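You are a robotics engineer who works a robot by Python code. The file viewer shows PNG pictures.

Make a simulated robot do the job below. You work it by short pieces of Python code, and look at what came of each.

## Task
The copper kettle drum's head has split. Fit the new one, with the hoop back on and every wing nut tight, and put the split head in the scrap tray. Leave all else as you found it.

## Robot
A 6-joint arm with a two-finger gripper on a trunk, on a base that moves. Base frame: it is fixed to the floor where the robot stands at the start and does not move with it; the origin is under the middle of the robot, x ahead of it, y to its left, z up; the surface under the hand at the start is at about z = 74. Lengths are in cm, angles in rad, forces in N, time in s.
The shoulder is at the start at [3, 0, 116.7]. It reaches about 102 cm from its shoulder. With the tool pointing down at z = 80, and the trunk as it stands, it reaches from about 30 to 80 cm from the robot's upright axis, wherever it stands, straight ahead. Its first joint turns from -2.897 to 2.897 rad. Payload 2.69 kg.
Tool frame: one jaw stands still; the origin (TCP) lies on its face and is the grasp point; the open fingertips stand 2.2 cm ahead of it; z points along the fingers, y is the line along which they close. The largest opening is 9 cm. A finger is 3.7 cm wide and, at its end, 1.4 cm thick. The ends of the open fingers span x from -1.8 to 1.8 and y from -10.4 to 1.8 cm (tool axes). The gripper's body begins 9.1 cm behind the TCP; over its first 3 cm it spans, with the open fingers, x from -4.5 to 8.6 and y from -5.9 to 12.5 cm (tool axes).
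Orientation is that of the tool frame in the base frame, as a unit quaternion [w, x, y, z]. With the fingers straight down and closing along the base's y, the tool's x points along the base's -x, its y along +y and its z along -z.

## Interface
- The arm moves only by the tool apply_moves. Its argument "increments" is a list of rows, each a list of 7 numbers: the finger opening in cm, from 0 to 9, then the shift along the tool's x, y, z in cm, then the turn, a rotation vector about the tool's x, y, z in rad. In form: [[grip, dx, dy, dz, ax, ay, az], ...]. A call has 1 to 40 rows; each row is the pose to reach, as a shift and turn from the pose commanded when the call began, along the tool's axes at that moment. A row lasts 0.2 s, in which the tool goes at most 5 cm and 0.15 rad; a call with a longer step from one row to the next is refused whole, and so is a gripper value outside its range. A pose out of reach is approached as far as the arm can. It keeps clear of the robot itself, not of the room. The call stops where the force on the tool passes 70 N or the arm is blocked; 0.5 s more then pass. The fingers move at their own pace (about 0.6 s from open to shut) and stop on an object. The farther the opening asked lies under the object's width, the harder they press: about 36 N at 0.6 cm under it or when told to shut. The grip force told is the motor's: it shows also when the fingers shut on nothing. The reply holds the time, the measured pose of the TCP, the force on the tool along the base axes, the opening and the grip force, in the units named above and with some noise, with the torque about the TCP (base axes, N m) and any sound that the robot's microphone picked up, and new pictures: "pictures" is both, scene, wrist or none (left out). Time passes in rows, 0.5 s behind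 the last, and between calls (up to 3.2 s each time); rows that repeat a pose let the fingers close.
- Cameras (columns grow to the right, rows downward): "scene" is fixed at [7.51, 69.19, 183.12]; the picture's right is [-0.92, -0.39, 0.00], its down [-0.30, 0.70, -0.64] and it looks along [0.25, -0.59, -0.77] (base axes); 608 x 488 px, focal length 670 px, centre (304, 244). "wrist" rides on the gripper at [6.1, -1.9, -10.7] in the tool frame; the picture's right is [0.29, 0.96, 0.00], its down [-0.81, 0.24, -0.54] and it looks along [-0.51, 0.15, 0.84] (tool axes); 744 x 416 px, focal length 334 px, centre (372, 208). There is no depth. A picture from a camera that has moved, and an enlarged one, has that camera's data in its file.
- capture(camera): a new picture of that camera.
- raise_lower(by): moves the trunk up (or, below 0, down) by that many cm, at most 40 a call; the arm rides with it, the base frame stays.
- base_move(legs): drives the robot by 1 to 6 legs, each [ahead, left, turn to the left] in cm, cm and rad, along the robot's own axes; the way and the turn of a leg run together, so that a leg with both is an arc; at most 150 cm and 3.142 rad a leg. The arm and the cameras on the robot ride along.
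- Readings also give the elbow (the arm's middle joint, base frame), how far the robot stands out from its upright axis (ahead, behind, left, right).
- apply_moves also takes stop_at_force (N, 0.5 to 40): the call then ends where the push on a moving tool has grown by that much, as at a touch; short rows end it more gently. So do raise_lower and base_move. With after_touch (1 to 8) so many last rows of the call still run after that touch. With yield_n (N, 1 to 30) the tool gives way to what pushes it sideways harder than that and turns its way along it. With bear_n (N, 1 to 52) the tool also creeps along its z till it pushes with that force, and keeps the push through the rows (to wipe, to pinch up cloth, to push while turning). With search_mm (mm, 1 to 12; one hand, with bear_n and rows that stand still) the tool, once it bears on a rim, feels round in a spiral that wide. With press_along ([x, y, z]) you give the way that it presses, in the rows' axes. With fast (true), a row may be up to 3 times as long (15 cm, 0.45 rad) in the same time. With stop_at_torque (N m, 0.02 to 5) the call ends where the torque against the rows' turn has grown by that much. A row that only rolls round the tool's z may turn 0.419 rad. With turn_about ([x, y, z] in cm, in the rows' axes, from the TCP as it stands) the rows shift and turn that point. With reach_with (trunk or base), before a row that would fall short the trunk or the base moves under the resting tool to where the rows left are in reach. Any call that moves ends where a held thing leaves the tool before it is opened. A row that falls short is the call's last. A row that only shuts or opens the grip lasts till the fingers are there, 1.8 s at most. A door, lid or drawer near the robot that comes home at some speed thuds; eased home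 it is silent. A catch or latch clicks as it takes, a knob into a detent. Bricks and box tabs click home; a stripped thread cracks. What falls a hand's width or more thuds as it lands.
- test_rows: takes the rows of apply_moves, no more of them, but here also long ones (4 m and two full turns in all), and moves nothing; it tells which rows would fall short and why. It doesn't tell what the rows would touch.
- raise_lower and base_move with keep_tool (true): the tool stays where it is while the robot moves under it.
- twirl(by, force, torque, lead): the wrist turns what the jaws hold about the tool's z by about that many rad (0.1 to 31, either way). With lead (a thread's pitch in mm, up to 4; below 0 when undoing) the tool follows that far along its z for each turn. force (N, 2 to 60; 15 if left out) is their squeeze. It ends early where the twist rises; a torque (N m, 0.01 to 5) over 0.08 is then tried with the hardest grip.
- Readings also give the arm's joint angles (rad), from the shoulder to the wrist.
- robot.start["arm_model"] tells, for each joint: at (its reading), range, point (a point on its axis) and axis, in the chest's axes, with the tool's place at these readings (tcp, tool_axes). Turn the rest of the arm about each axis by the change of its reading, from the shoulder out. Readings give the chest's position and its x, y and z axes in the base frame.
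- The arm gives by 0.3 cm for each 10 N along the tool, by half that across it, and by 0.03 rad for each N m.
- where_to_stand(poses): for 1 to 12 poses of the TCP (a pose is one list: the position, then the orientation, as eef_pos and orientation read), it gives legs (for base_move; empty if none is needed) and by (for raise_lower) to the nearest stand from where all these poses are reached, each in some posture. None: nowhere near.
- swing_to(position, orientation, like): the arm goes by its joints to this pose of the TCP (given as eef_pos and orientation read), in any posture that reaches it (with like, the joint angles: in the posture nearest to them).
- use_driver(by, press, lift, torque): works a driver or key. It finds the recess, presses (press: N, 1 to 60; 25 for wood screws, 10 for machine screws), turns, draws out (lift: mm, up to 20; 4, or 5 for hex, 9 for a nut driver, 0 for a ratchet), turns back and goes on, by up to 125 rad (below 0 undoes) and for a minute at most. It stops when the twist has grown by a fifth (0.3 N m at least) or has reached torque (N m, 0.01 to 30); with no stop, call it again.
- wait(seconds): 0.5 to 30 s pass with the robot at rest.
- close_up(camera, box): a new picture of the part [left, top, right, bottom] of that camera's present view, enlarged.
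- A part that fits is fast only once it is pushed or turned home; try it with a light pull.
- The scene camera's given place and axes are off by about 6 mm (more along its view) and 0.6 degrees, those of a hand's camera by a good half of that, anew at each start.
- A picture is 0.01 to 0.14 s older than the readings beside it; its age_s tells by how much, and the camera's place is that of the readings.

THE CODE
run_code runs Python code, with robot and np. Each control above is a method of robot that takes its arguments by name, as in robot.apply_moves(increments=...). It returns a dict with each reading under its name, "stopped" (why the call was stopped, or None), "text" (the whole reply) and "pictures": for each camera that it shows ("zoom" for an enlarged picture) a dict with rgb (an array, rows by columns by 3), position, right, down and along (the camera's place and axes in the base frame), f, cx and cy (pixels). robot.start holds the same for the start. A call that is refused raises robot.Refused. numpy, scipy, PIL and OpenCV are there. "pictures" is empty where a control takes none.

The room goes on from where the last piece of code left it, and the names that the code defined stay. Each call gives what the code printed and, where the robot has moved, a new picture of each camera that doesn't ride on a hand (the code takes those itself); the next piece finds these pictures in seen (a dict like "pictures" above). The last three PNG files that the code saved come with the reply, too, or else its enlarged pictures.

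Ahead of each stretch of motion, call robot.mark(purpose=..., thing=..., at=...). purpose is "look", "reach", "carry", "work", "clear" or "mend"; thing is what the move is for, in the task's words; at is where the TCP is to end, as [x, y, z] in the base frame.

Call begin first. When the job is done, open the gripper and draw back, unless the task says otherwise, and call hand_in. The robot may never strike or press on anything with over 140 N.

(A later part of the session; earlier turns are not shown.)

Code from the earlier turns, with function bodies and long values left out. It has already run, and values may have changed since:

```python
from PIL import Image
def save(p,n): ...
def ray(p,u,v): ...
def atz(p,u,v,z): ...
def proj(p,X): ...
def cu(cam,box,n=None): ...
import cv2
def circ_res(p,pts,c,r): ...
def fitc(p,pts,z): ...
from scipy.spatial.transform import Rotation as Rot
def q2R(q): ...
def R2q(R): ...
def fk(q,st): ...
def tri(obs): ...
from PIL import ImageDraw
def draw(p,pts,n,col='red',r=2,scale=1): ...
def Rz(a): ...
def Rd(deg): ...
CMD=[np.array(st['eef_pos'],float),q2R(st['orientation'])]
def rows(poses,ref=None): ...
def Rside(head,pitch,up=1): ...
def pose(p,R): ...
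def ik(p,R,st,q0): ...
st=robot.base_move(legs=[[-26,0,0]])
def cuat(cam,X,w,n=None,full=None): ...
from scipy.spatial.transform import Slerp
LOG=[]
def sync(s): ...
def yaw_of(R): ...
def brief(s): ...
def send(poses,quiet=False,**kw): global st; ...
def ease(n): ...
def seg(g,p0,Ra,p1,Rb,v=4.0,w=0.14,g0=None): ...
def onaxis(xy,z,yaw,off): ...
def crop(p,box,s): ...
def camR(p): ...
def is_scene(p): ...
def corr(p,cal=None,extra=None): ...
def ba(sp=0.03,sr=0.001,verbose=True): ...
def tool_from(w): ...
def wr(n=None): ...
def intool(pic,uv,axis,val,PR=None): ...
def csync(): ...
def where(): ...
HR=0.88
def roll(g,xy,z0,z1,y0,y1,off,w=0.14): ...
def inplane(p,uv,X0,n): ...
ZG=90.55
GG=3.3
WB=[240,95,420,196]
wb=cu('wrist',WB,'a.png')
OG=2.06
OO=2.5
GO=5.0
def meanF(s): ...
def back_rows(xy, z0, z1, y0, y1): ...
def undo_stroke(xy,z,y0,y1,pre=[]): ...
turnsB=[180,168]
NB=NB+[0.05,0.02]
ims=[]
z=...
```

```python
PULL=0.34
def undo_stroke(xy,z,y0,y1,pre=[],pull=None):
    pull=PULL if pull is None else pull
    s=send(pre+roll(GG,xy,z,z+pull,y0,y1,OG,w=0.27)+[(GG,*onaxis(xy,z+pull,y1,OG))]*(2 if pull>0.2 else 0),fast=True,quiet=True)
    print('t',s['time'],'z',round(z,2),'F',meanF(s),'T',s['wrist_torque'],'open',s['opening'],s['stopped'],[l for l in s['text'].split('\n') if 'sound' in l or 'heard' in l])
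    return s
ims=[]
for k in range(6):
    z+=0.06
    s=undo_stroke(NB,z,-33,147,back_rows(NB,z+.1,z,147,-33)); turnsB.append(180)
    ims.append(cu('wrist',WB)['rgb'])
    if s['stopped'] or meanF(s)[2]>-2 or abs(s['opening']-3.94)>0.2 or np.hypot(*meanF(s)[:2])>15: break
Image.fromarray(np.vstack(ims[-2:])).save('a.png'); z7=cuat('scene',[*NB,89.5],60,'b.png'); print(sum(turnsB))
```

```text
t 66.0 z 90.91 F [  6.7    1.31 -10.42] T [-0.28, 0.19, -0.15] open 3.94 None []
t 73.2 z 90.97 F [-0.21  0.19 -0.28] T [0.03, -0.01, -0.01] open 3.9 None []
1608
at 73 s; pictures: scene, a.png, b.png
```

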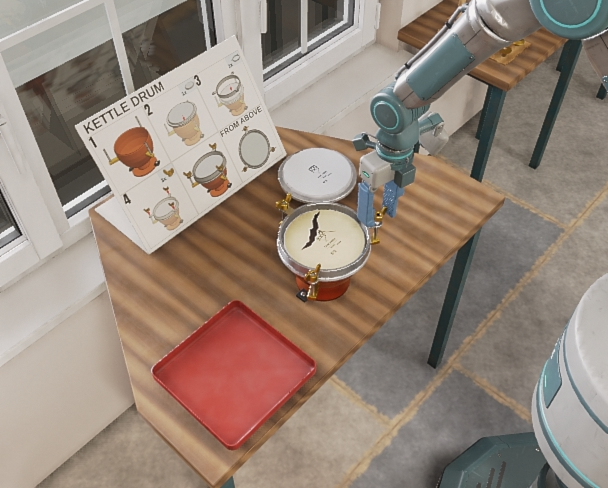

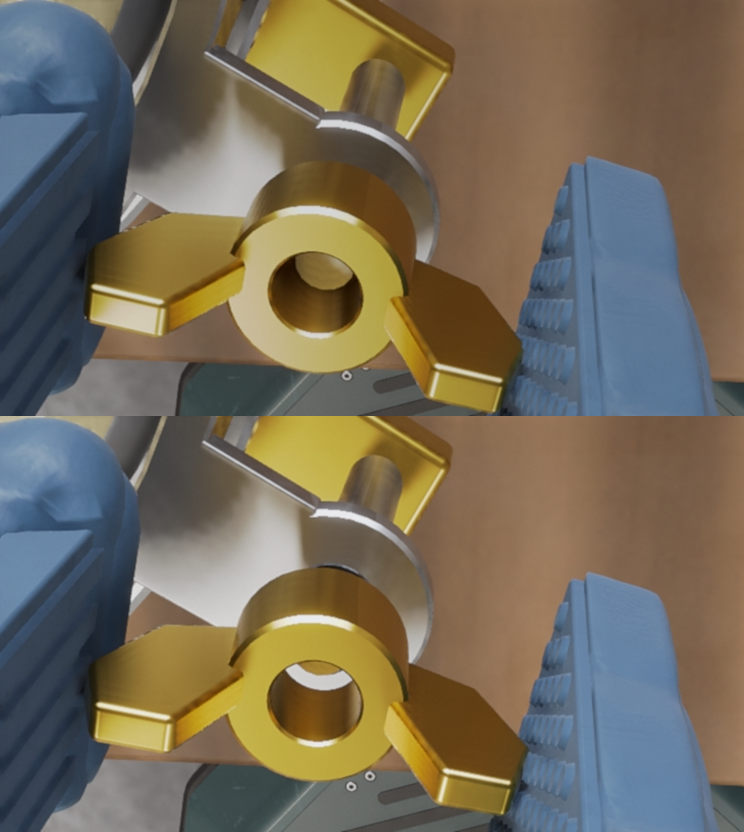

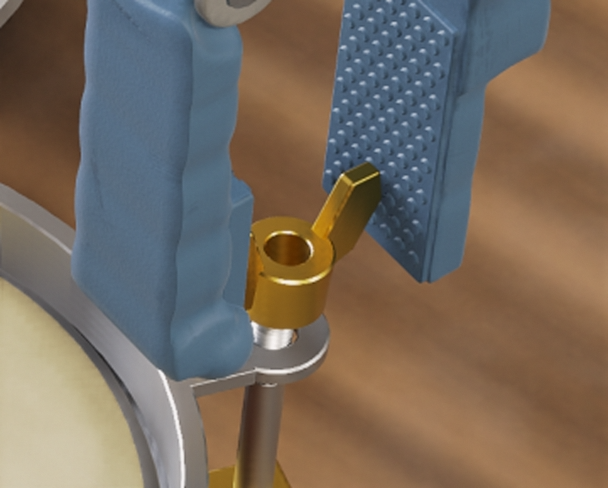

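```python
def topmap(z=74,n='a.png',marks=[],circ=[],x0=0,x1=90,y0=-60,y1=45,s=9):
    p=corr(robot.capture(camera='scene')['pictures']['scene'])
    ys=np.arange(y1,y0,-1/s); xs=np.arange(x1,x0,-1/s)
    Y,X=np.meshgrid(ys,xs); uv=proj(p,np.stack([X,Y,np.full_like(X,z)],-1)).astype(np.float32)-0.5
    im=Image.fromarray(cv2.remap(p['rgb'],uv[...,0],uv[...,1],cv2.INTER_CUBIC)); d=ImageDraw.Draw(im)
    f=lambda x,y:((y1-y)*s,(x1-x)*s)
    for x in range(0,x1,10): d.line([f(x,y0),f(x,y1)],fill=(0,255,255)); d.text(f(x,y1),str(x),fill='blue')
    for y in range(-60,y1,10): d.line([f(x0,y),f(x1,y)],fill=(0,255,255)); d.text(f(x1,y),str(y),fill='blue')
    for x,y,r in circ:
        u,v=f(x,y); d.ellipse([u-r*s,v-r*s,u+r*s,v+r*s],outline='lime')
    im.save(n)
topmap(circ=[(36.2,-8.85,8.9),(47.6,-33.8,8.9),(28.2,-15.8,1),(34.2,1.6,1),(46.2,-12.4,1)])
wfree=cu('wrist',WB); print(intool(wfree,(314,287),2,1.54))
```

```text
[-0.08420818 -2.11400464  1.54      ]
at 73 s; pictures: a.png
```

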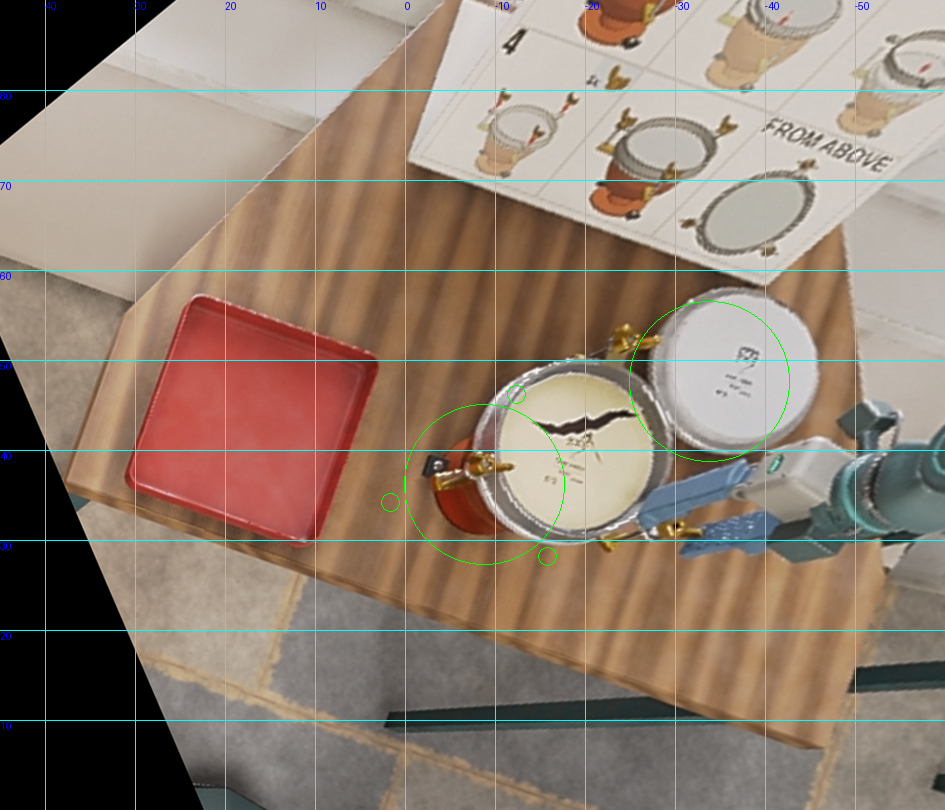

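```python
from scipy.interpolate import PchipInterpolator
def meas():
    P,R=tool_from(wr()); R2=q2R(st['orientation'])
    return (P+np.array(st['eef_pos']))/2, Rot.from_matrix([R,R2]).mean().as_matrix()
def send(poses,quiet=False,**kw):
    global st
    st=robot.apply_moves(increments=rows(poses),**kw); LOG.append(st)
    P,R=meas()
    if st['stopped'] or 'yield_n' in kw or 'bear_n' in kw: CMD[0]=P;CMD[1]=R
    else: CMD[0]=np.array(poses[-1][1],float); CMD[1]=poses[-1][2]
    if not quiet: brief(st); print('    meas-aim',(P-poses[-1][1]).round(2),Rot.from_matrix(R@poses[-1][2].T).as_rotvec().round(4))
    return st
def flow(way,v=4.2,w=0.135,sm=0.7):
    """way: list of (grip,p,R) after the present pose; a rounded path through them"""
    W=[(way[0][0],CMD[0].copy(),CMD[1].copy())]+[(g,np.array(p,float),R) for g,p,R in way]
    T=[0]
    for a,b in zip(W,W[1:]):
        T.append(T[-1]+max(np.linalg.norm(b[1]-a[1])/v,Rot.from_matrix(a[2].T@b[2]).magnitude()/w,1.0))
    T=np.array(T); sl=Slerp(T,Rot.from_matrix([x[2] for x in W])); PP=np.array([x[1] for x in W])
    n=int(np.ceil(T[-1]+2*sm)); out=[]
    for t in np.linspace(-sm,T[-1]+sm,n+1)[1:]:
        ts=np.clip(t+np.linspace(-sm,sm,9),0,T[-1])
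        p=np.array([np.interp(ts,T,PP[:,i]).mean() for i in range(3)])
        g=W[min(len(W)-1,max(1,int(np.searchsorted(T,t))))][0]
        out.append((g,p,sl(ts).mean().as_matrix()))
    return out
def mark(purpose,thing,at): robot.mark(purpose=purpose,thing=thing,at=[float(x) for x in at])
PARK=dict(B=np.array([12.8,-43.7]),A=np.array([14.6,-38.5]),C=np.array([16.4,-33.3]))
mark('carry','near wing nut',onaxis(PARK['B'],76.7,71,OG)[0])
ps=flow([(GG,*onaxis(NB,93,147,OG)),(GG,*onaxis((22,-27),92,112,OG)),(GG,*onaxis(PARK['B'],80,71,OG)),(GG,*onaxis(PARK['B'],77.7,71,OG))])
print(len(ps),robot.test_rows(increments=rows(ps))['text'])
send(ps)
cu('wrist',WB,'a.png'); cuat('scene',[*PARK['B'],76],60,'b.png'); wr('c.png');
```

```text
14 every row is in reach
t 76.6 p [10.61, -42.96, 77.65] yaw 71.0 z [ 0.002 -0.003 -1.   ] F [1.1, -0.3, -0.8] T [-0.01, 0.01, 0.03] open 3.9 32.3 q7 -2.154 stop None
    ["joints allow a turn about the tool's z of: [5.061, -0.873]"]
    meas-aim [-0.26  0.05 -0.  ] [-0.003  -0.0023  0.0011]
at 77 s; pictures: scene, a.png, b.png, c.png
```

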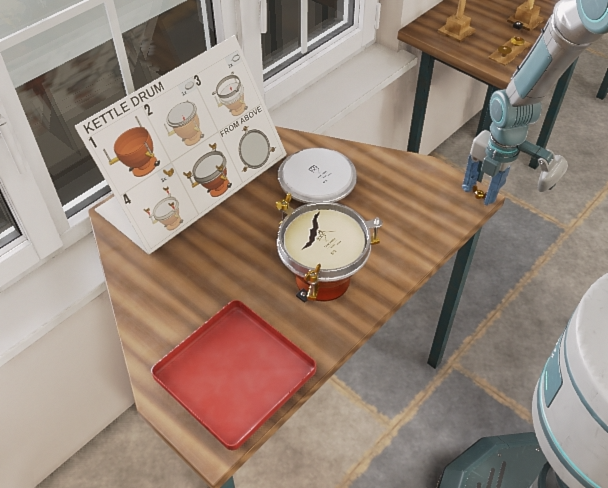

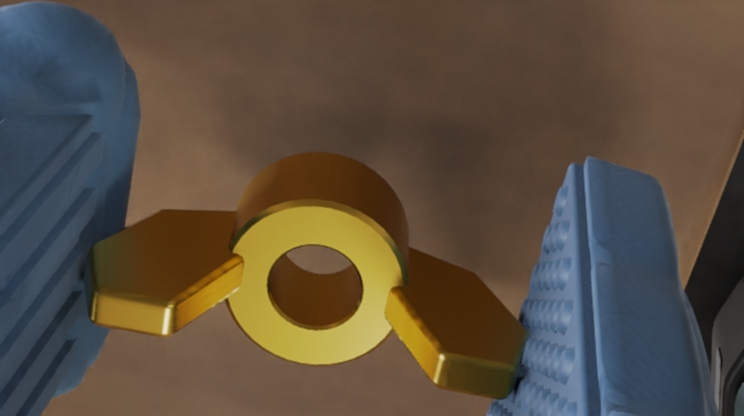

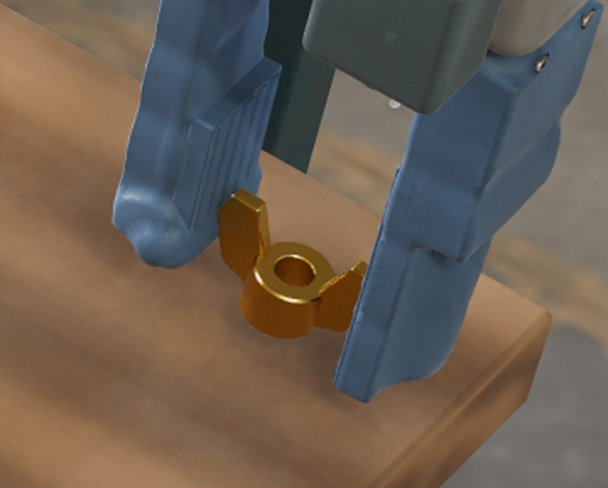

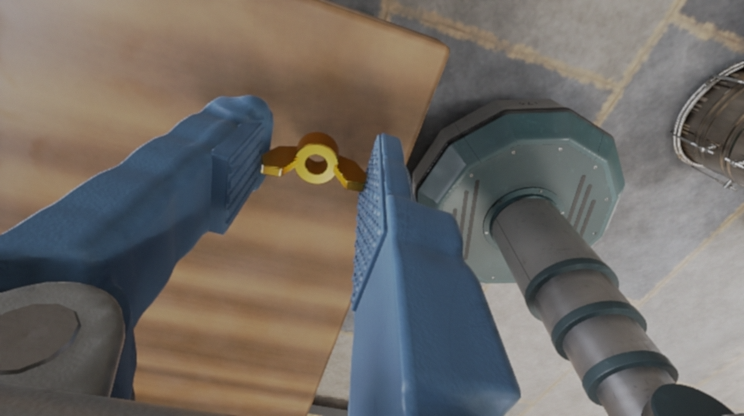

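```python
s=send([(GG,*onaxis(PARK['B'],zz,71,OG)) for zz in (77.3,77.0,76.85,76.7,76.55,76.4,76.25,76.1)],stop_at_force=2.5)
cu('wrist',WB,'a.png'); cuat('scene',[*PARK['B'],76],60,'b.png');print(CMD[0])
```

```text
t 78.5 p [10.74, -42.84, 76.54] yaw 71.2 z [ 0.002 -0.003 -1.   ] F [0.7, 0.8, 2.4] T [-0.01, -0.04, 0.02] open 3.9 32.4 q7 -2.154 stop stopped in row 7: the force on the tool changed by as much as was asked; the commanded pose now lies on the row's line, as far along as the tool got
    ["joints allow a turn about the tool's z of: [5.061, -0.873]", "stopped in row 7: the force on the tool changed by as much as was asked; the commanded pose now lies on the row's line, as far along as the tool got"]
    meas-aim [-0.12  0.06  0.39] [-0.0033 -0.0034  0.0024]
[ 10.72850852 -42.96957312  76.48984329]
at 79 s; pictures: scene, a.png, b.png
```

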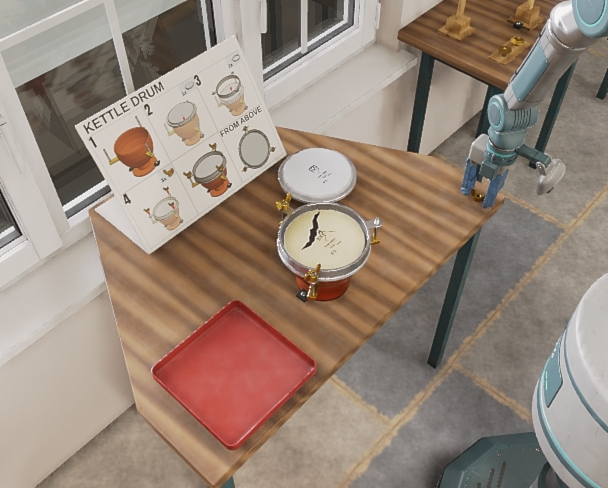

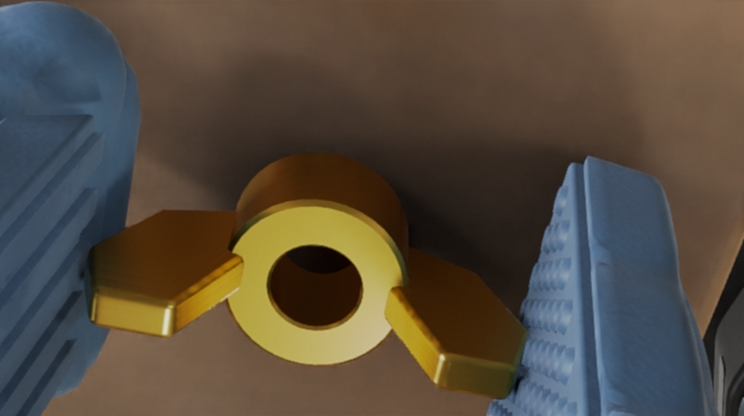

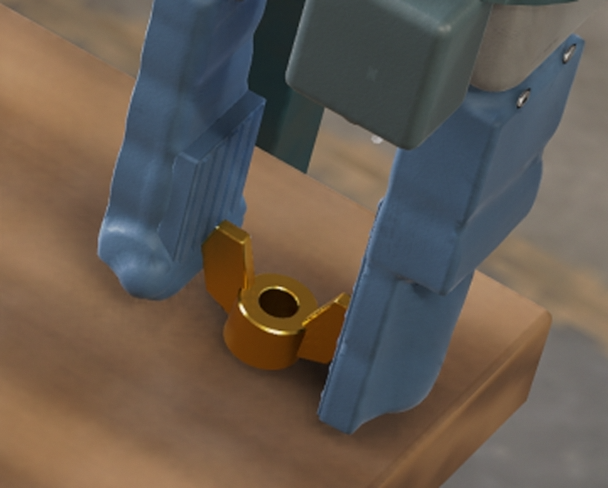

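```python
def send(poses,quiet=False,**kw):
    global st
    P0,Rr=CMD[0].copy(),CMD[1].copy()
    st=robot.apply_moves(increments=rows(poses),**kw); LOG.append(st)
    P,R=meas()
    if 'yield_n' in kw or 'bear_n' in kw: CMD[0]=P;CMD[1]=R
    elif st['stopped']:
        if "on the row's line" in st['stopped']:
            W=[(0,P0,Rr)]+list(poses); best=None
            for a,b in zip(W,W[1:]):
                rv=Rot.from_matrix(a[2].T@b[2]).as_rotvec()
                for t in np.linspace(0,1,41):
                    p=np.array(a[1])*(1-t)+np.array(b[1])*t; RR=a[2]@Rot.from_rotvec(rv*t).as_matrix()
                    c=np.sum((p-P)**2)+(30*Rot.from_matrix(RR.T@R).magnitude())**2
                    if best is None or c<best[0]: best=(c,p,RR)
            CMD[0],CMD[1]=best[1],best[2]
        else: CMD[0]=P;CMD[1]=R
    else: CMD[0]=np.array(poses[-1][1],float); CMD[1]=poses[-1][2]
    if not quiet: brief(st); print('    CMD',CMD[0].round(2),'meas-CMD',(P-CMD[0]).round(2),Rot.from_matrix(R@CMD[1].T).as_rotvec().round(4))
    return st
CMD[0],CMD[1]=onaxis(PARK['B'],76.48,71,OG)
NA=np.array([46.22,-12.48]); NC=np.array([34.30,1.45])
def leave(xy,thing,yaw=71):
    zz=CMD[0][2]
    mark('clear',thing,onaxis(xy,zz,yaw,OO)[0])
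    send([(5.3,CMD[0].copy(),CMD[1].copy()),(5.3,*onaxis(xy,zz+.1,yaw,OO))],quiet=True)
leave(PARK['B'],'near wing nut')
wpB=cu('wrist',WB,'c.png')
mark('reach','far wing nut',onaxis(NA,90.5,-19,OG)[0])
ps=flow([(5.3,*onaxis(PARK['B'],81.5,71,OO)),(5.3,*onaxis((30,-28),93,26,OO)),(5.3,*onaxis(NA,94.5,-19,2.6)),(5.3,*onaxis(NA,92.6,-19,2.6))])
print(len(ps),robot.test_rows(increments=rows(ps))['text'])
send(ps)
wa=cu('wrist',WB,'a.png'); zS=cuat('scene',[*NB,88],40,'b.png')
print(proj(corr(wa),[*NA,88.95]))
```

```text
16 every row is in reach
t 83.4 p [46.99, -9.81, 92.9] yaw -19.1 z [-0.002  0.002 -1.   ] F [0.0, -0.3, 0.2] T [0.0, 0.01, -0.02] open 5.31 0.1 q7 0.192 stop None
    ["joints allow a turn about the tool's z of: [2.793, -3.142]"]
    CMD [ 47.07 -10.02  92.6 ] meas-CMD [-0.09  0.26  0.33] [ 0.0025  0.0006 -0.0019]
[276.65448265 183.11092097]
at 83 s; pictures: scene, c.png, a.png, b.png
```

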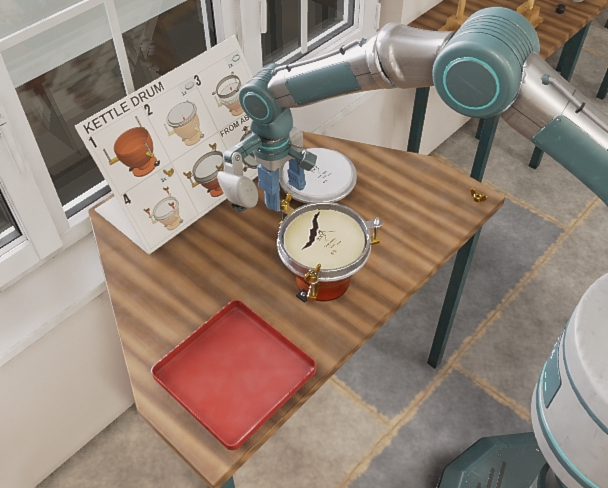

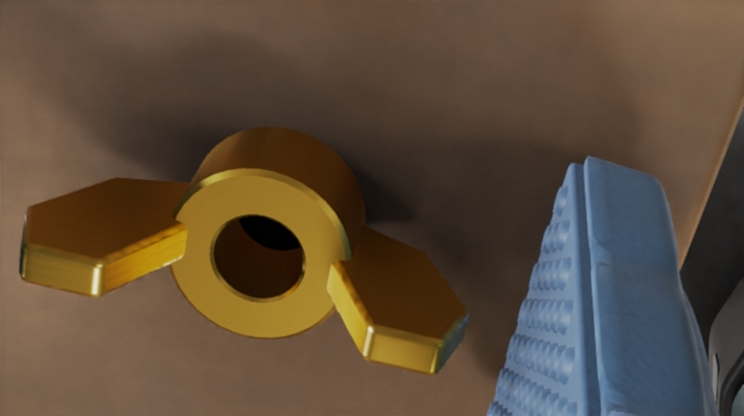

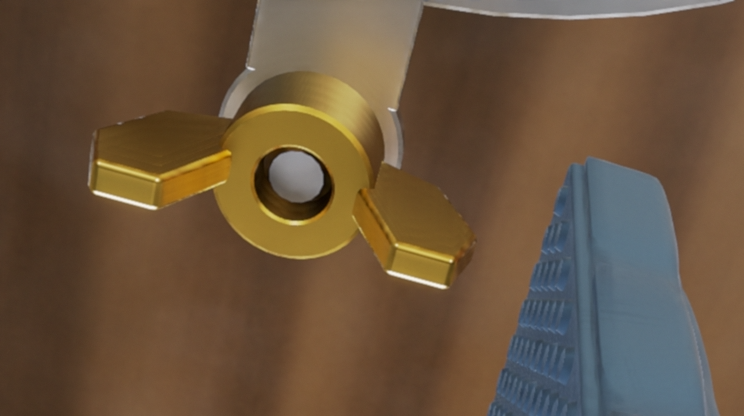

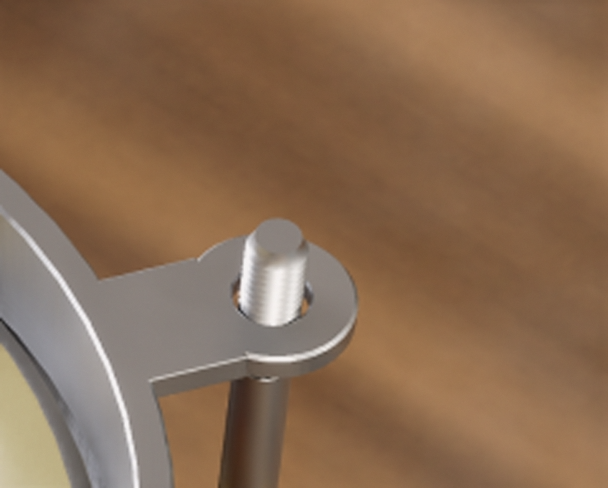

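```python
from scipy.optimize import brentq
SPAN=np.linalg.norm(intool(wb,(88,310),2,1.54-1.3)-intool(wb,(497,411),2,1.54-1.3)); print(SPAN)
def nut_in_tool(pic,c,l,r):
    zt=brentq(lambda z:np.linalg.norm(intool(pic,l,2,z-1.3)-intool(pic,r,2,z-1.3))-SPAN,-3,15)
    d=intool(pic,r,2,zt-1.3)-intool(pic,l,2,zt-1.3); X=intool(pic,c,2,zt)
    print('in tool',X.round(2),'wing yaw offset %.1f'%np.degrees(np.arctan2(d[0],d[1])),'in CMD frame',(CMD[0]+CMD[1]@X).round(2))
    return CMD[0]+CMD[1]@X
nut_in_tool(wb,(319,290),(88,310),(497,411))
nut_in_tool(wa,(293,185),(90,192),(447,290))
nut_in_tool(wpB,(258,257),(22,278),(437,375));
```

```text
3.68051799036138
in tool [-0.1  -2.06  1.54] wing yaw offset 0.5 in CMD frame [ 46.49 -12.    91.06]
in tool [-0.07 -2.67  3.77] wing yaw offset -0.4 in CMD frame [ 46.26 -12.56  88.83]
in tool [ 0.02 -2.7   1.65] wing yaw offset 1.4 in CMD frame [ 46.17 -12.57  90.95]
at 83 s; pictures: none, as the robot has not moved
```

```python
NA=np.array([46.28,-12.55]); z=90.38
send([(GO,*onaxis(NA,91.6,-19,2.5)),(GO,*onaxis(NA,90.6,-19,2.4)),(GO,*onaxis(NA,z,-19,OG)),(GG,*onaxis(NA,z,-19,OG))])
wa=cu('wrist',WB,'a.png')
if abs(st['opening']-3.95)<0.15 and np.linalg.norm(st['contact_force'])<12:
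    mark('work','far wing nut',onaxis(NA,z+.06,157,OG)[0])
    ps=[(GG,*onaxis(NA,z,y,OG)) for y in (-15,-9,-2,6)]+roll(GG,NA,z,z+.06,6,157,OG,w=0.27)
    send(ps,fast=True); turnsA=[176]
    cu('wrist',WB,'b.png')
```

```text
t 85.5 p [46.96, -10.42, 90.62] yaw -19.1 z [-0.001  0.004 -1.   ] F [0.8, 2.1, 0.7] T [0.27, -0.07, 0.0] open 4.01 35.1 q7 0.178 stop None
    ["joints allow a turn about the tool's z of: [2.793, -3.142]"]
    CMD [ 46.95 -10.6   90.38] meas-CMD [-0.04  0.19  0.25] [ 0.0038  0.001  -0.0004]
t 87.5 p [44.49, -11.26, 90.38] yaw 55.7 z [-0.004 -0.    -1.   ] F [0.0, 0.5, 0.0] T [0.02, 0.05, 0.0] open 3.31 0.0 q7 -1.138 stop stopped in row 8: the held thing left the tool; the commanded pose is now the measured one
    ["joints allow a turn about the tool's z of: [4.014, -1.745]", 'stopped in row 8: the held thing left the tool; the commanded pose is now the measured one']
    CMD [ 44.48 -11.31  90.37] meas-CMD [0. 0. 0.] [0. 0. 0.]
at 87 s; pictures: scene, a.png, b.png
```

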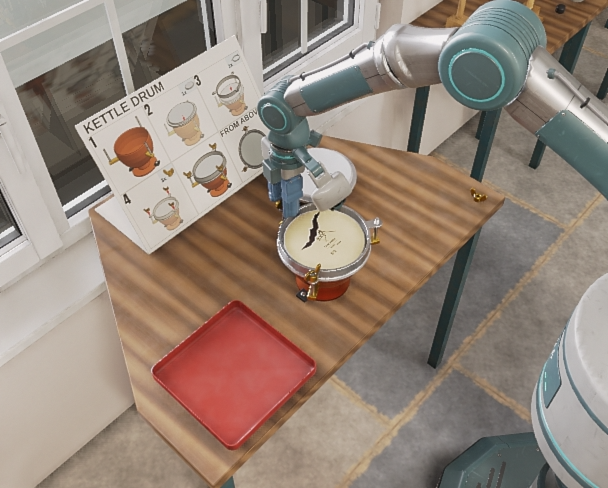

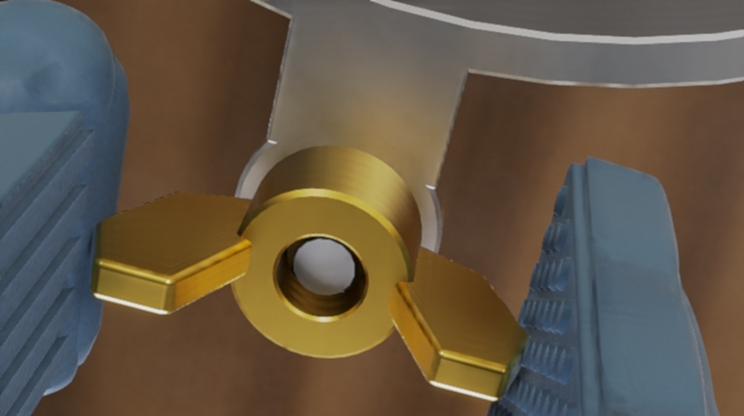

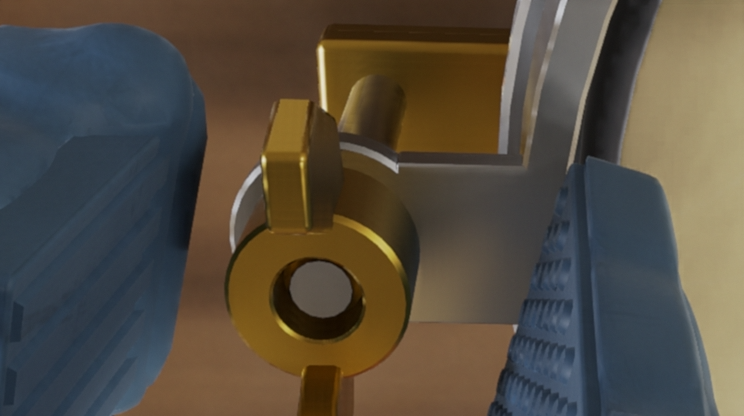

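```python
wq=cu('wrist',WB)
d=intool(wq,(289,196),2,0.2)-intool(wq,(318,299),2,1.5); print(intool(wq,(318,299),2,1.5),np.degrees(np.arctan2(-d[1],d[0]))+yaw_of(CMD[1]))
zf=90.27
mark('mend','far wing nut',onaxis(NA,zf,72,HR)[0])
send([(2.6,*onaxis(NA,zf+.05,63,1.7)),(2.6,*onaxis(NA,zf,70,1.15)),(2.6,*onaxis(NA,zf,73,HR)),(0,*onaxis(NA,zf,73,HR))])
i1=cu('wrist',WB)['rgb']
mark('work','far wing nut',onaxis(NA,zf,157,HR)[0])
send([(0,*onaxis(NA,zf,y,HR)) for y in (78,85,92,98)],stop_at_torque=2.0)
i2=cu('wrist',WB)['rgb']
Image.fromarray(np.vstack([i1,i2])).save('a.png')
```

```text
[-0.17821897 -2.05013276  1.5       ] 69.43160386298914
t 88.9 p [45.52, -12.31, 90.24] yaw 73.2 z [-0.009 -0.004 -1.   ] F [-3.0, 0.9, 1.4] T [0.06, 0.26, 0.04] open 1.64 35.7 q7 -1.454 stop None
    ["joints allow a turn about the tool's z of: [4.363, -1.571]"]
    CMD [ 45.44 -12.29  90.27] meas-CMD [ 0.01 -0.02 -0.03] [-0.0035  0.0097  0.0044]
t 90.2 p [45.51, -12.48, 90.5] yaw 97.7 z [ 0.005  0.003 -1.   ] F [-1.6, 0.2, 3.7] T [0.1, -0.2, -0.3] open 1.37 35.4 q7 -1.89 stop None
    ["joints allow a turn about the tool's z of: [4.887, -1.047]"]
    CMD [ 45.41 -12.67  90.27] meas-CMD [0.08 0.09 0.21] [ 0.0026 -0.0063 -0.0061]
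at 90 s; pictures: scene, a.png
```

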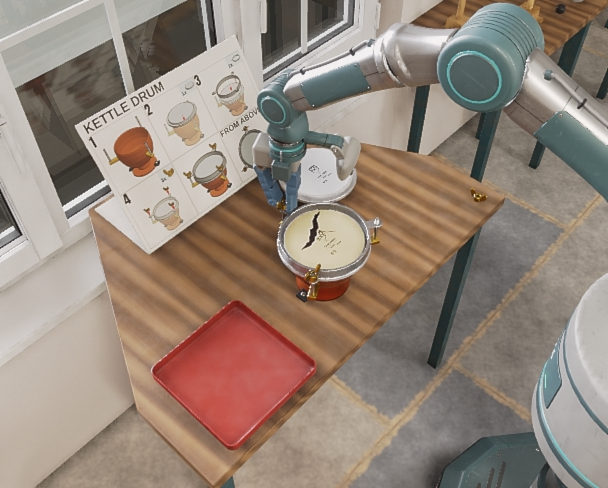

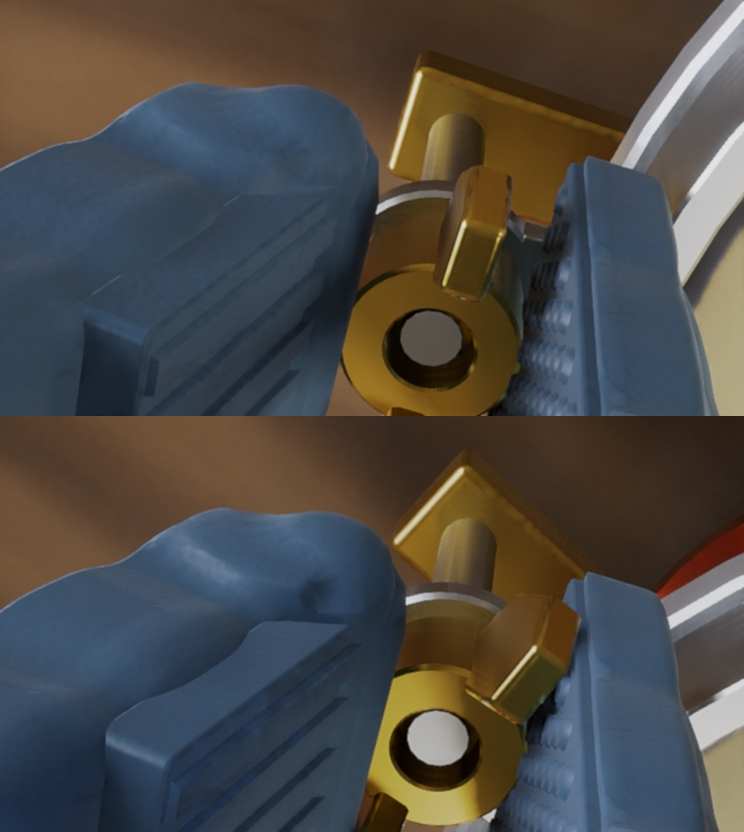

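```python
ims=[]
for ys in ((104,110),(117,125),(133,141,149,157)):
    send([(0,*onaxis(NA,zf,y,HR)) for y in ys])
    ims.append(cu('wrist',WB)['rgb'])
    if st['stopped'] or abs(st['wrist_torque'][2])>1.6: break
Image.fromarray(np.vstack(ims)).save('a.png')
```

```text
t 91.0 p [45.69, -13.0, 90.6] yaw 110.0 z [-0.002  0.001 -1.   ] F [1.0, -0.5, 6.7] T [0.06, 0.17, -0.03] open 0.97 36.0 q7 -2.107 stop None
    ["joints allow a turn about the tool's z of: [5.061, -0.873]"]
    CMD [ 45.45 -12.85  90.27] meas-CMD [ 0.19 -0.13  0.37] [ 0.0012  0.0021 -0.0015]
t 91.8 p [45.84, -13.03, 90.5] yaw 125.0 z [-0.002  0.001 -1.   ] F [5.0, 0.0, 6.5] T [-0.01, 0.11, -0.07] open 0.97 35.9 q7 -2.37 stop None
    ["joints allow a turn about the tool's z of: [5.236, -0.524]"]
    CMD [ 45.56 -13.05  90.27] meas-CMD [ 0.24 -0.06  0.27] [ 0.0012  0.0018 -0.001 ]
t 92.9 p [46.23, -13.07, 90.68] yaw 156.7 z [ 0.002 -0.002 -1.   ] F [6.4, 3.1, 5.5] T [0.01, 0.12, -0.08] open 0.93 36.3 q7 -2.923 stop None
    ["joints allow a turn about the tool's z of: [5.934, 0.0]"]
    CMD [ 45.94 -13.36  90.27] meas-CMD [0.27 0.16 0.42] [-0.0027  0.0006 -0.0047]
at 93 s; pictures: scene, a.png
```

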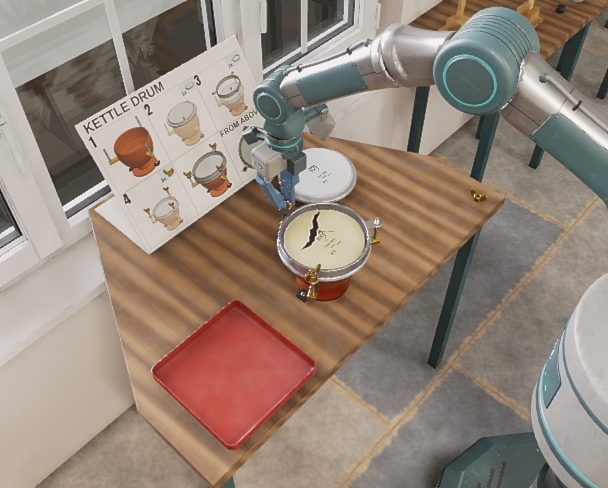

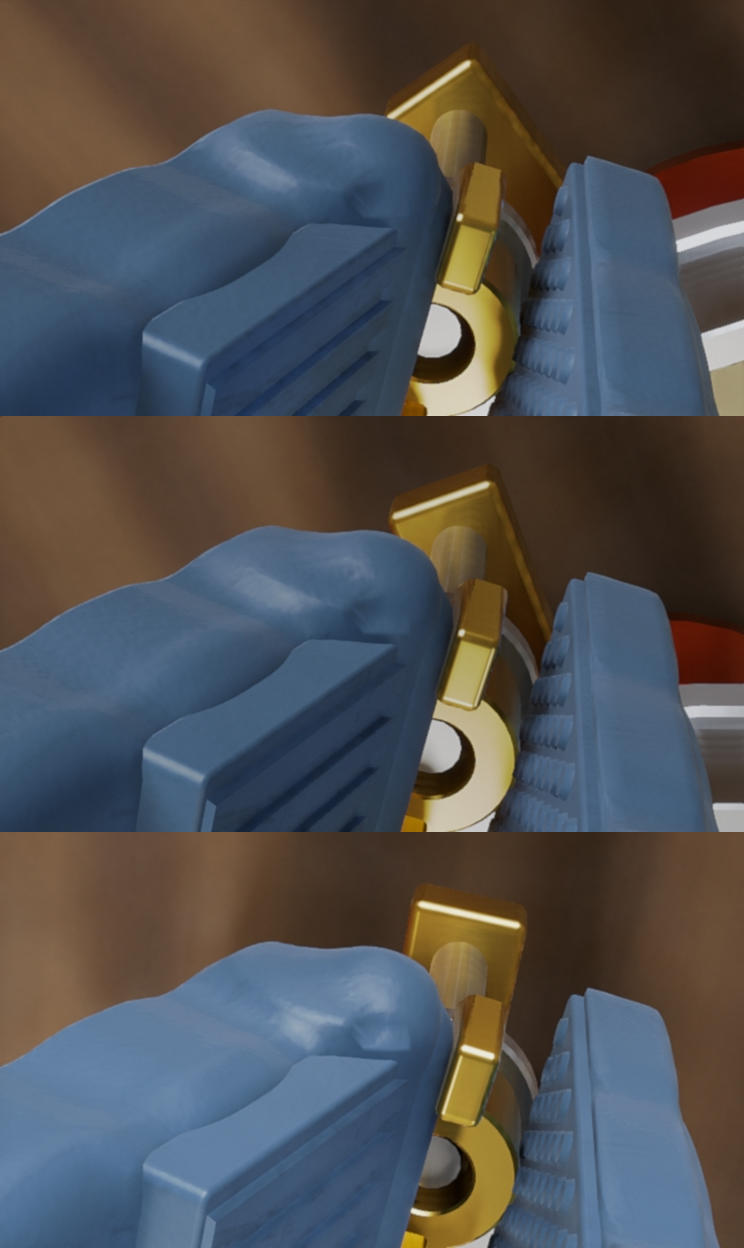

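```python
def back_rows(xy,z0,z1,y0,y1):
    ps=[(GO,CMD[0].copy(),CMD[1].copy()),(GO,*onaxis(xy,z0,y0,OO))]
    ps+=roll(GO,xy,z0,z1,y0,y1,OO,w=0.40)
    ps+=[(GO,*onaxis(xy,z1,y1,OG)),(GG,*onaxis(xy,z1,y1,OG))]
    return ps
def spin_off(xy,z,ye,total):
    ims=[]; first=True
    while total<2000:
        a=270 if first else 180; first=False; total+=a
        chk=total>1300
        s=undo_stroke(xy,z,ye-a,ye,back_rows(xy,z,z,ye,ye-a),pull=PULL if chk else 0.125*a/360); z+=0.125*a/360
        ims.append(cu('wrist',WB)['rgb'])
        if s['stopped'] or (chk and meanF(s)[2]>-2) or abs(s['opening']-3.94)>0.2 or np.hypot(*meanF(s)[:2])>18: break
    Image.fromarray(np.vstack(ims[-2:])).save('a.png'); cuat('scene',[*xy,89.5],60,'b.png'); print('turned',total)
    return z,total
NA=np.array([46.33,-12.53])
mark('work','far wing nut',onaxis(NA,91.2,157,OG)[0])
z,totA=spin_off(NA,90.47,157,85)
```

```text
t 101.7 z 90.47 F [-3.6  4.1 -0.7] T [0.03, 0.13, 0.07] open 3.84 None []
t 108.7 z 90.56 F [-6.6  6.9  0.7] T [0.03, 0.1, 0.14] open 3.91 None []
t 115.8 z 90.63 F [-5.9  9.   1.3] T [0.04, 0.08, 0.12] open 3.91 None []
t 123.2 z 90.69 F [-2.   8.   1.6] T [0.07, 0.09, 0.11] open 3.86 None []
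t 130.2 z 90.75 F [-3.   6.8 -0.7] T [0.03, 0.15, 0.09] open 3.86 None []
t 137.5 z 90.81 F [-2.1  6.5  0.9] T [-0.03, 0.1, 0.04] open 3.95 None []
t 145.2 z 90.88 F [-4.68  6.23 -1.78] T [-0.17, 0.09, 0.1] open 3.95 None []
turned 1435
at 145 s; pictures: scene, a.png, b.png
```

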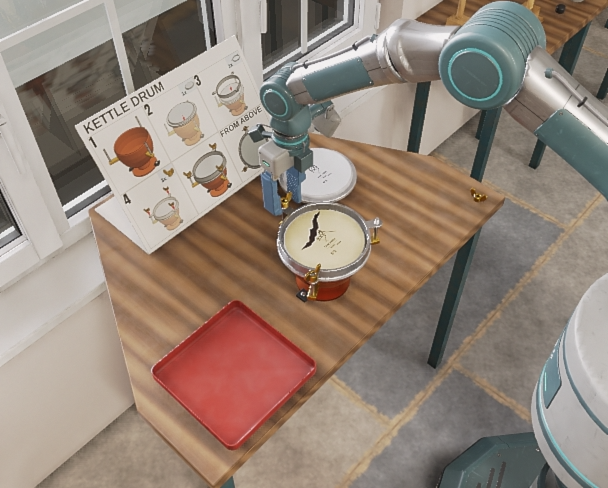

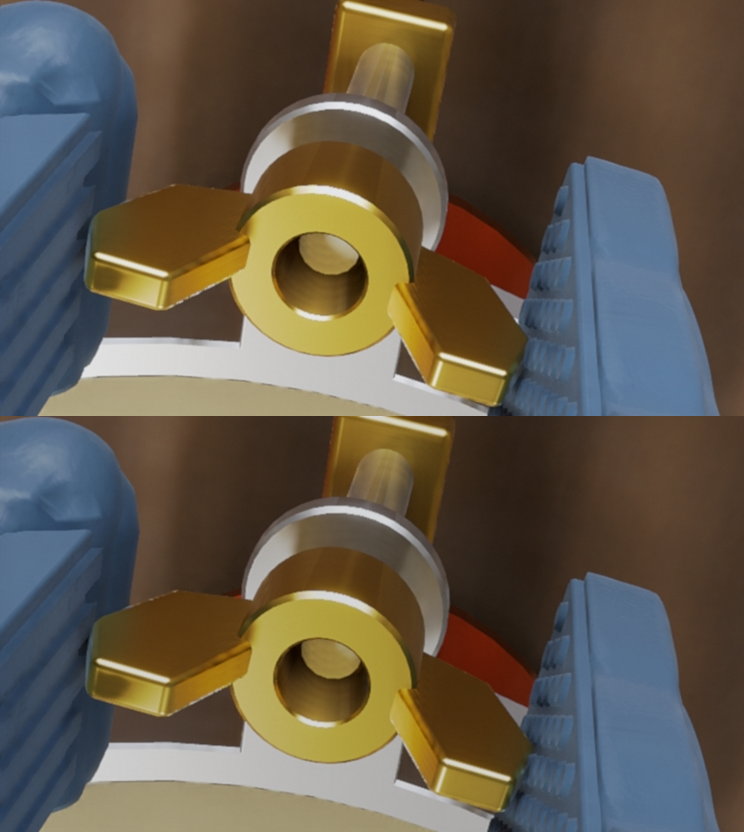

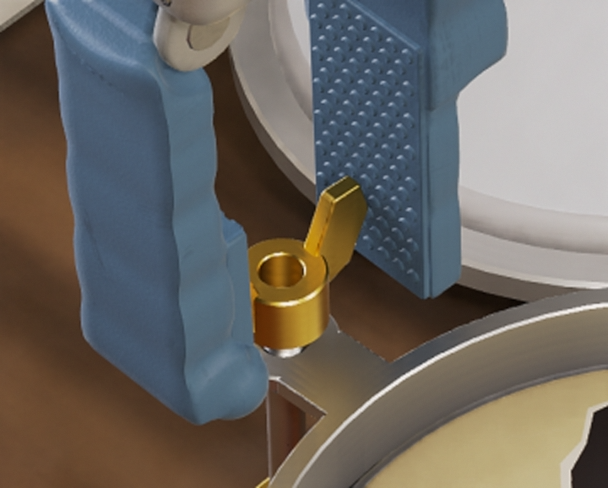

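```python
NA=NA+[-0.04,0.08]; PULL=0.5
for k in range(3):
    s=undo_stroke(NA,z,-23,157,back_rows(NA,z,z,157,-23)); totA+=180
    if s['stopped'] or meanF(s)[2]>-2: break
    z+=0.06
cu('wrist',WB,'a.png'); cuat('scene',[*NA,89.5],60,'b.png'); print(totA)
```

```text
t 152.4 z 90.94 F [ 0.64 -0.15  1.63] T [0.01, 0.0, 0.01] open 3.87 None []
1615
at 152 s; pictures: scene, a.png, b.png
```

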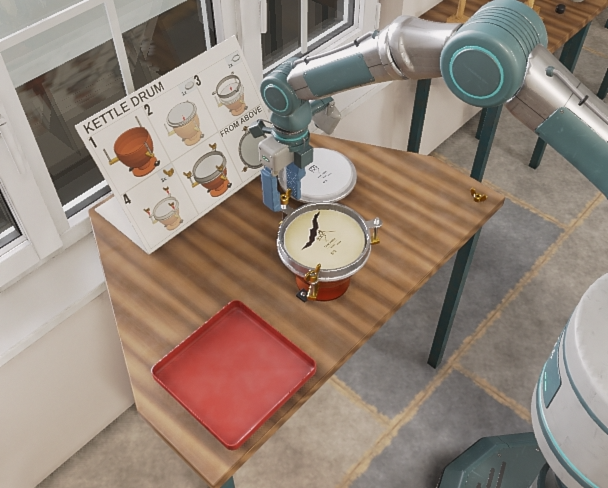

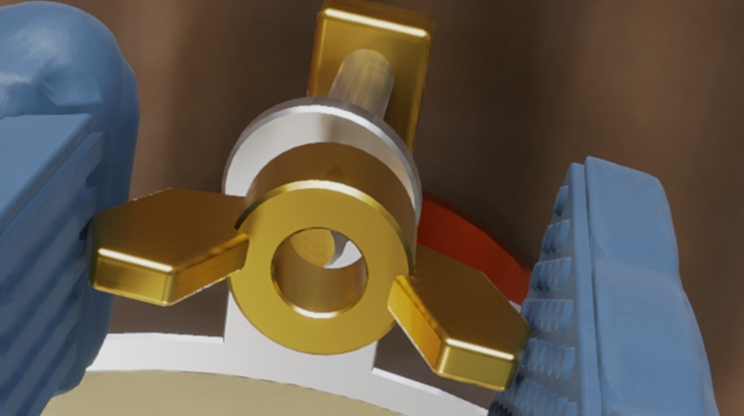

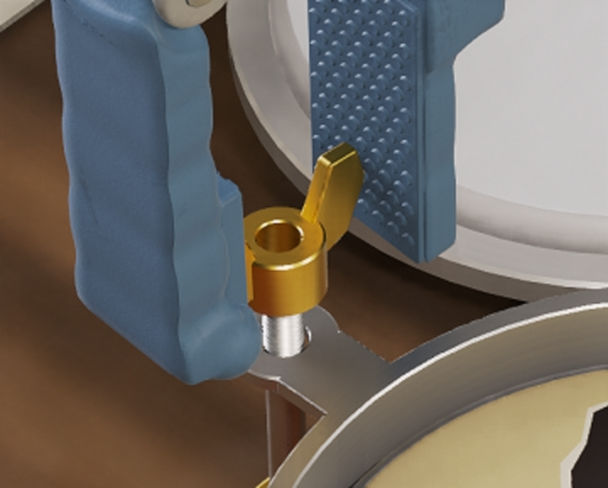

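```python
def park(xy,yaw,key,thing,mid):
    mark('carry',thing,onaxis(PARK[key],76.5,71,OG)[0])
    ps=flow([(GG,*onaxis(xy,93.2,yaw,OG)),(GG,*onaxis(mid,93,100,OG)),(GG,*onaxis(PARK[key],81,71,OG)),(GG,*onaxis(PARK[key],77.3,71,OG))])
    send(ps,quiet=True); assert not st['stopped'],st['stopped']
    send([(GG,*onaxis(PARK[key],zz,71,OG)) for zz in (77.0,76.8,76.65,76.5,76.35,76.2,76.05)],stop_at_force=2.5)
    return cu('wrist',WB)['rgb']
i1=park(NA,157,'A','far wing nut',(26,-28))
leave(PARK['A'],'far wing nut'); wpA=cu('wrist',WB)
Image.fromarray(np.vstack([i1,wpA['rgb']])).save('b.png')
mark('reach','left wing nut',onaxis(NC,90.3,72,HR)[0])
ps=flow([(5.3,*onaxis(PARK['A'],81.5,71,OO)),(2.8,*onaxis((20,-26),93,72,1.3)),(2.8,*onaxis(NC,94.5,72,1.3)),(2.8,*onaxis(NC,92.8,72,1.3))])
send(ps)
wa=cu('wrist',WB,'a.png')
```

```text
t 157.9 p [12.71, -37.73, 76.47] yaw 71.0 z [-0.005 -0.003 -1.   ] F [-1.5, -0.6, 0.8] T [-0.01, 0.02, -0.03] open 3.87 33.5 q7 -2.04 stop stopped in row 7: the force on the tool changed by as much as was asked; the commanded pose now lies on the row's line, as far along as the tool got
    ["joints allow a turn about the tool's z of: [5.061, -0.873]", "stopped in row 7: the force on the tool changed by as much as was asked; the commanded pose now lies on the row's line, as far along as the tool got"]
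    CMD [ 12.65 -37.83  76.5 ] meas-CMD [ 0.03 -0.    0.  ] [-0.0028  0.0047  0.0016]
t 163.4 p [33.25, 1.86, 92.46] yaw 71.9 z [-0.001  0.002 -1.   ] F [0.4, 0.0, -0.3] T [0.0, -0.03, 0.01] open 2.79 0.1 q7 -1.227 stop None
    ["joints allow a turn about the tool's z of: [4.189, -1.745]"]
    CMD [33.06  1.85 92.8 ] meas-CMD [ 0.11 -0.05 -0.3 ] [0.0012 0.002  0.    ]
at 163 s; pictures: scene, b.png, a.png
```

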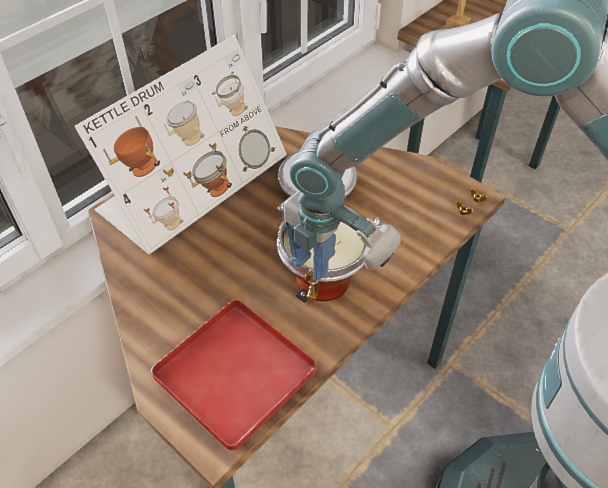

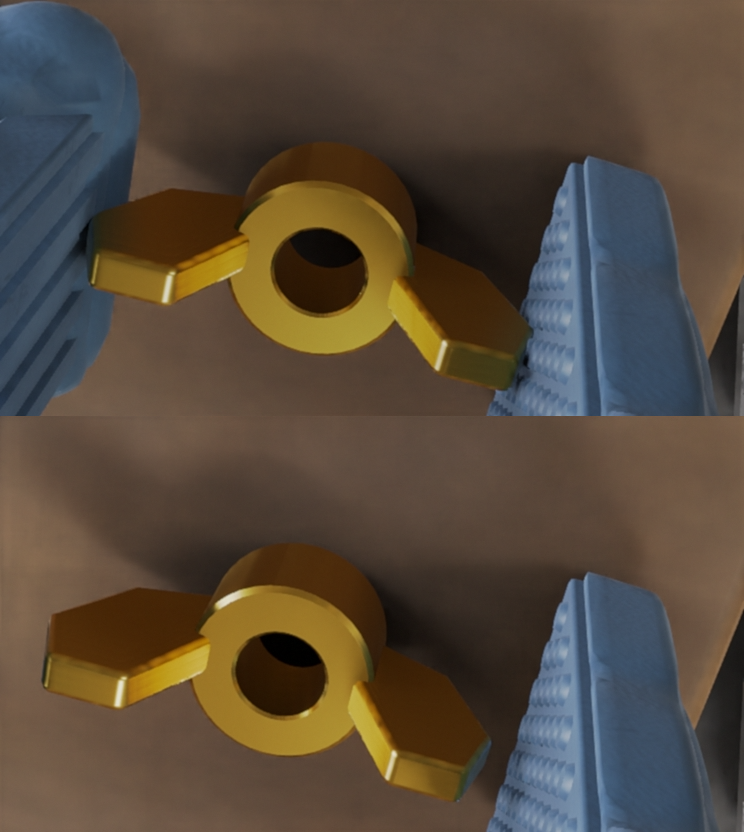

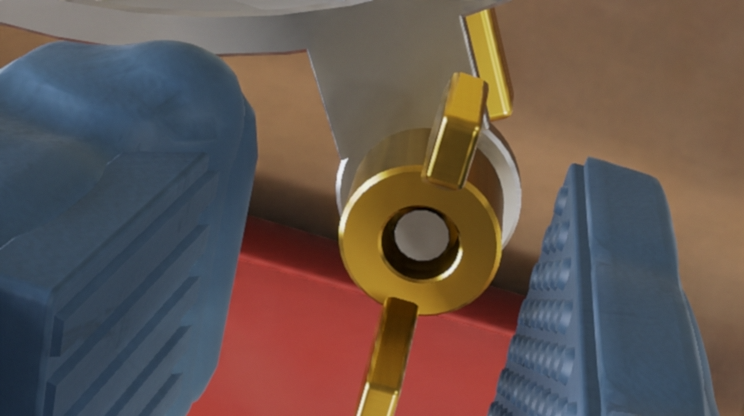

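```python
def hub_in_tool(pic,c,l,r):
    zt=brentq(lambda z:np.linalg.norm(intool(pic,l,2,z)-intool(pic,r,2,z))-1.783,-3,25); X=intool(pic,c,2,zt)
    P,R=meas(); print('in tool',X.round(2),'CMD frame',(CMD[0]+CMD[1]@X).round(2),'meas frame',(P+R@X).round(2)); return X
hub_in_tool(wa,(421,244),(339,238),(503,238))
NC=np.array([34.25,1.53]); zf=90.4
send([(2.6,*onaxis(NC,91.7,72,1.25)),(2.6,*onaxis(NC,90.8,72,1.15)),(2.6,*onaxis(NC,zf,72,1.0))])
wa=cu('wrist',WB,'a.png')
```

```text
in tool [-0.17 -1.17  3.37] CMD frame [34.23  1.65 89.43] meas frame [34.33  1.6  89.13]
t 164.3 p [33.37, 1.94, 90.33] yaw 71.9 z [-0.003  0.    -1.   ] F [0.3, -0.7, 0.4] T [0.01, 0.03, -0.01] open 2.48 0.0 q7 -1.223 stop None
    ["joints allow a turn about the tool's z of: [4.189, -1.745]"]
    CMD [33.3   1.84 90.4 ] meas-CMD [ 0.04  0.03 -0.03] [ 0.0007  0.004  -0.0005]
at 164 s; pictures: scene, a.png
```

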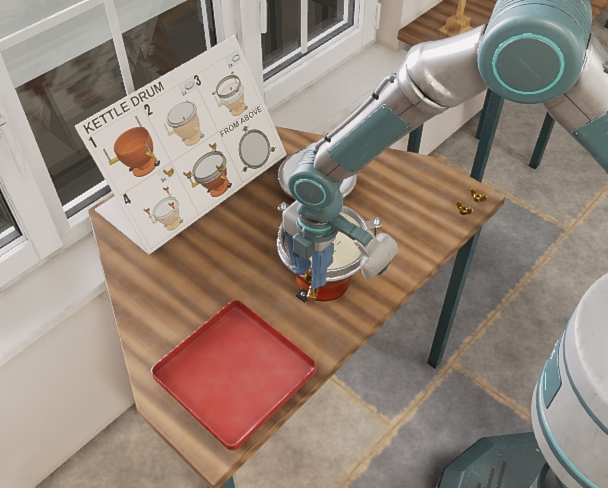

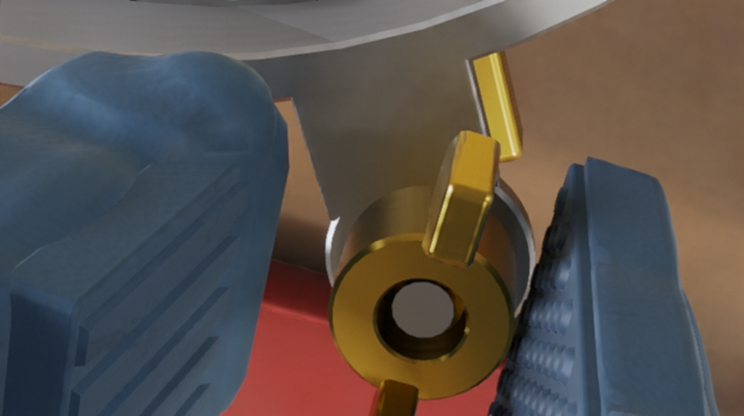

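```python
hub_in_tool(wa,(421,319),(329,315),(514,315))
send([(2.6,*onaxis(NC,zf,72,HR)),(0,*onaxis(NC,zf,72,HR))],quiet=True)
mark('work','left wing nut',onaxis(NC,zf,162,HR)[0])
send(roll(0,NC,zf,zf+.1,72,162,HR),stop_at_torque=0.7)
cu('wrist',WB,'a.png');
```

```text
in tool [-0.05 -1.05  1.38] CMD frame [34.31  1.56 89.02] meas frame [34.34  1.59 88.98]
t 168.6 p [34.33, 0.89, 90.68] yaw 162.2 z [-0.001 -0.008 -1.   ] F [3.8, 3.2, 4.4] T [-0.25, 0.0, -0.03] open 0.96 35.9 q7 -2.803 stop None
    ["joints allow a turn about the tool's z of: [5.76, -0.175]"]
    CMD [33.98  0.69 90.5 ] meas-CMD [0.32 0.07 0.14] [-0.0081  0.001   0.0024]
at 169 s; pictures: scene, a.png
```

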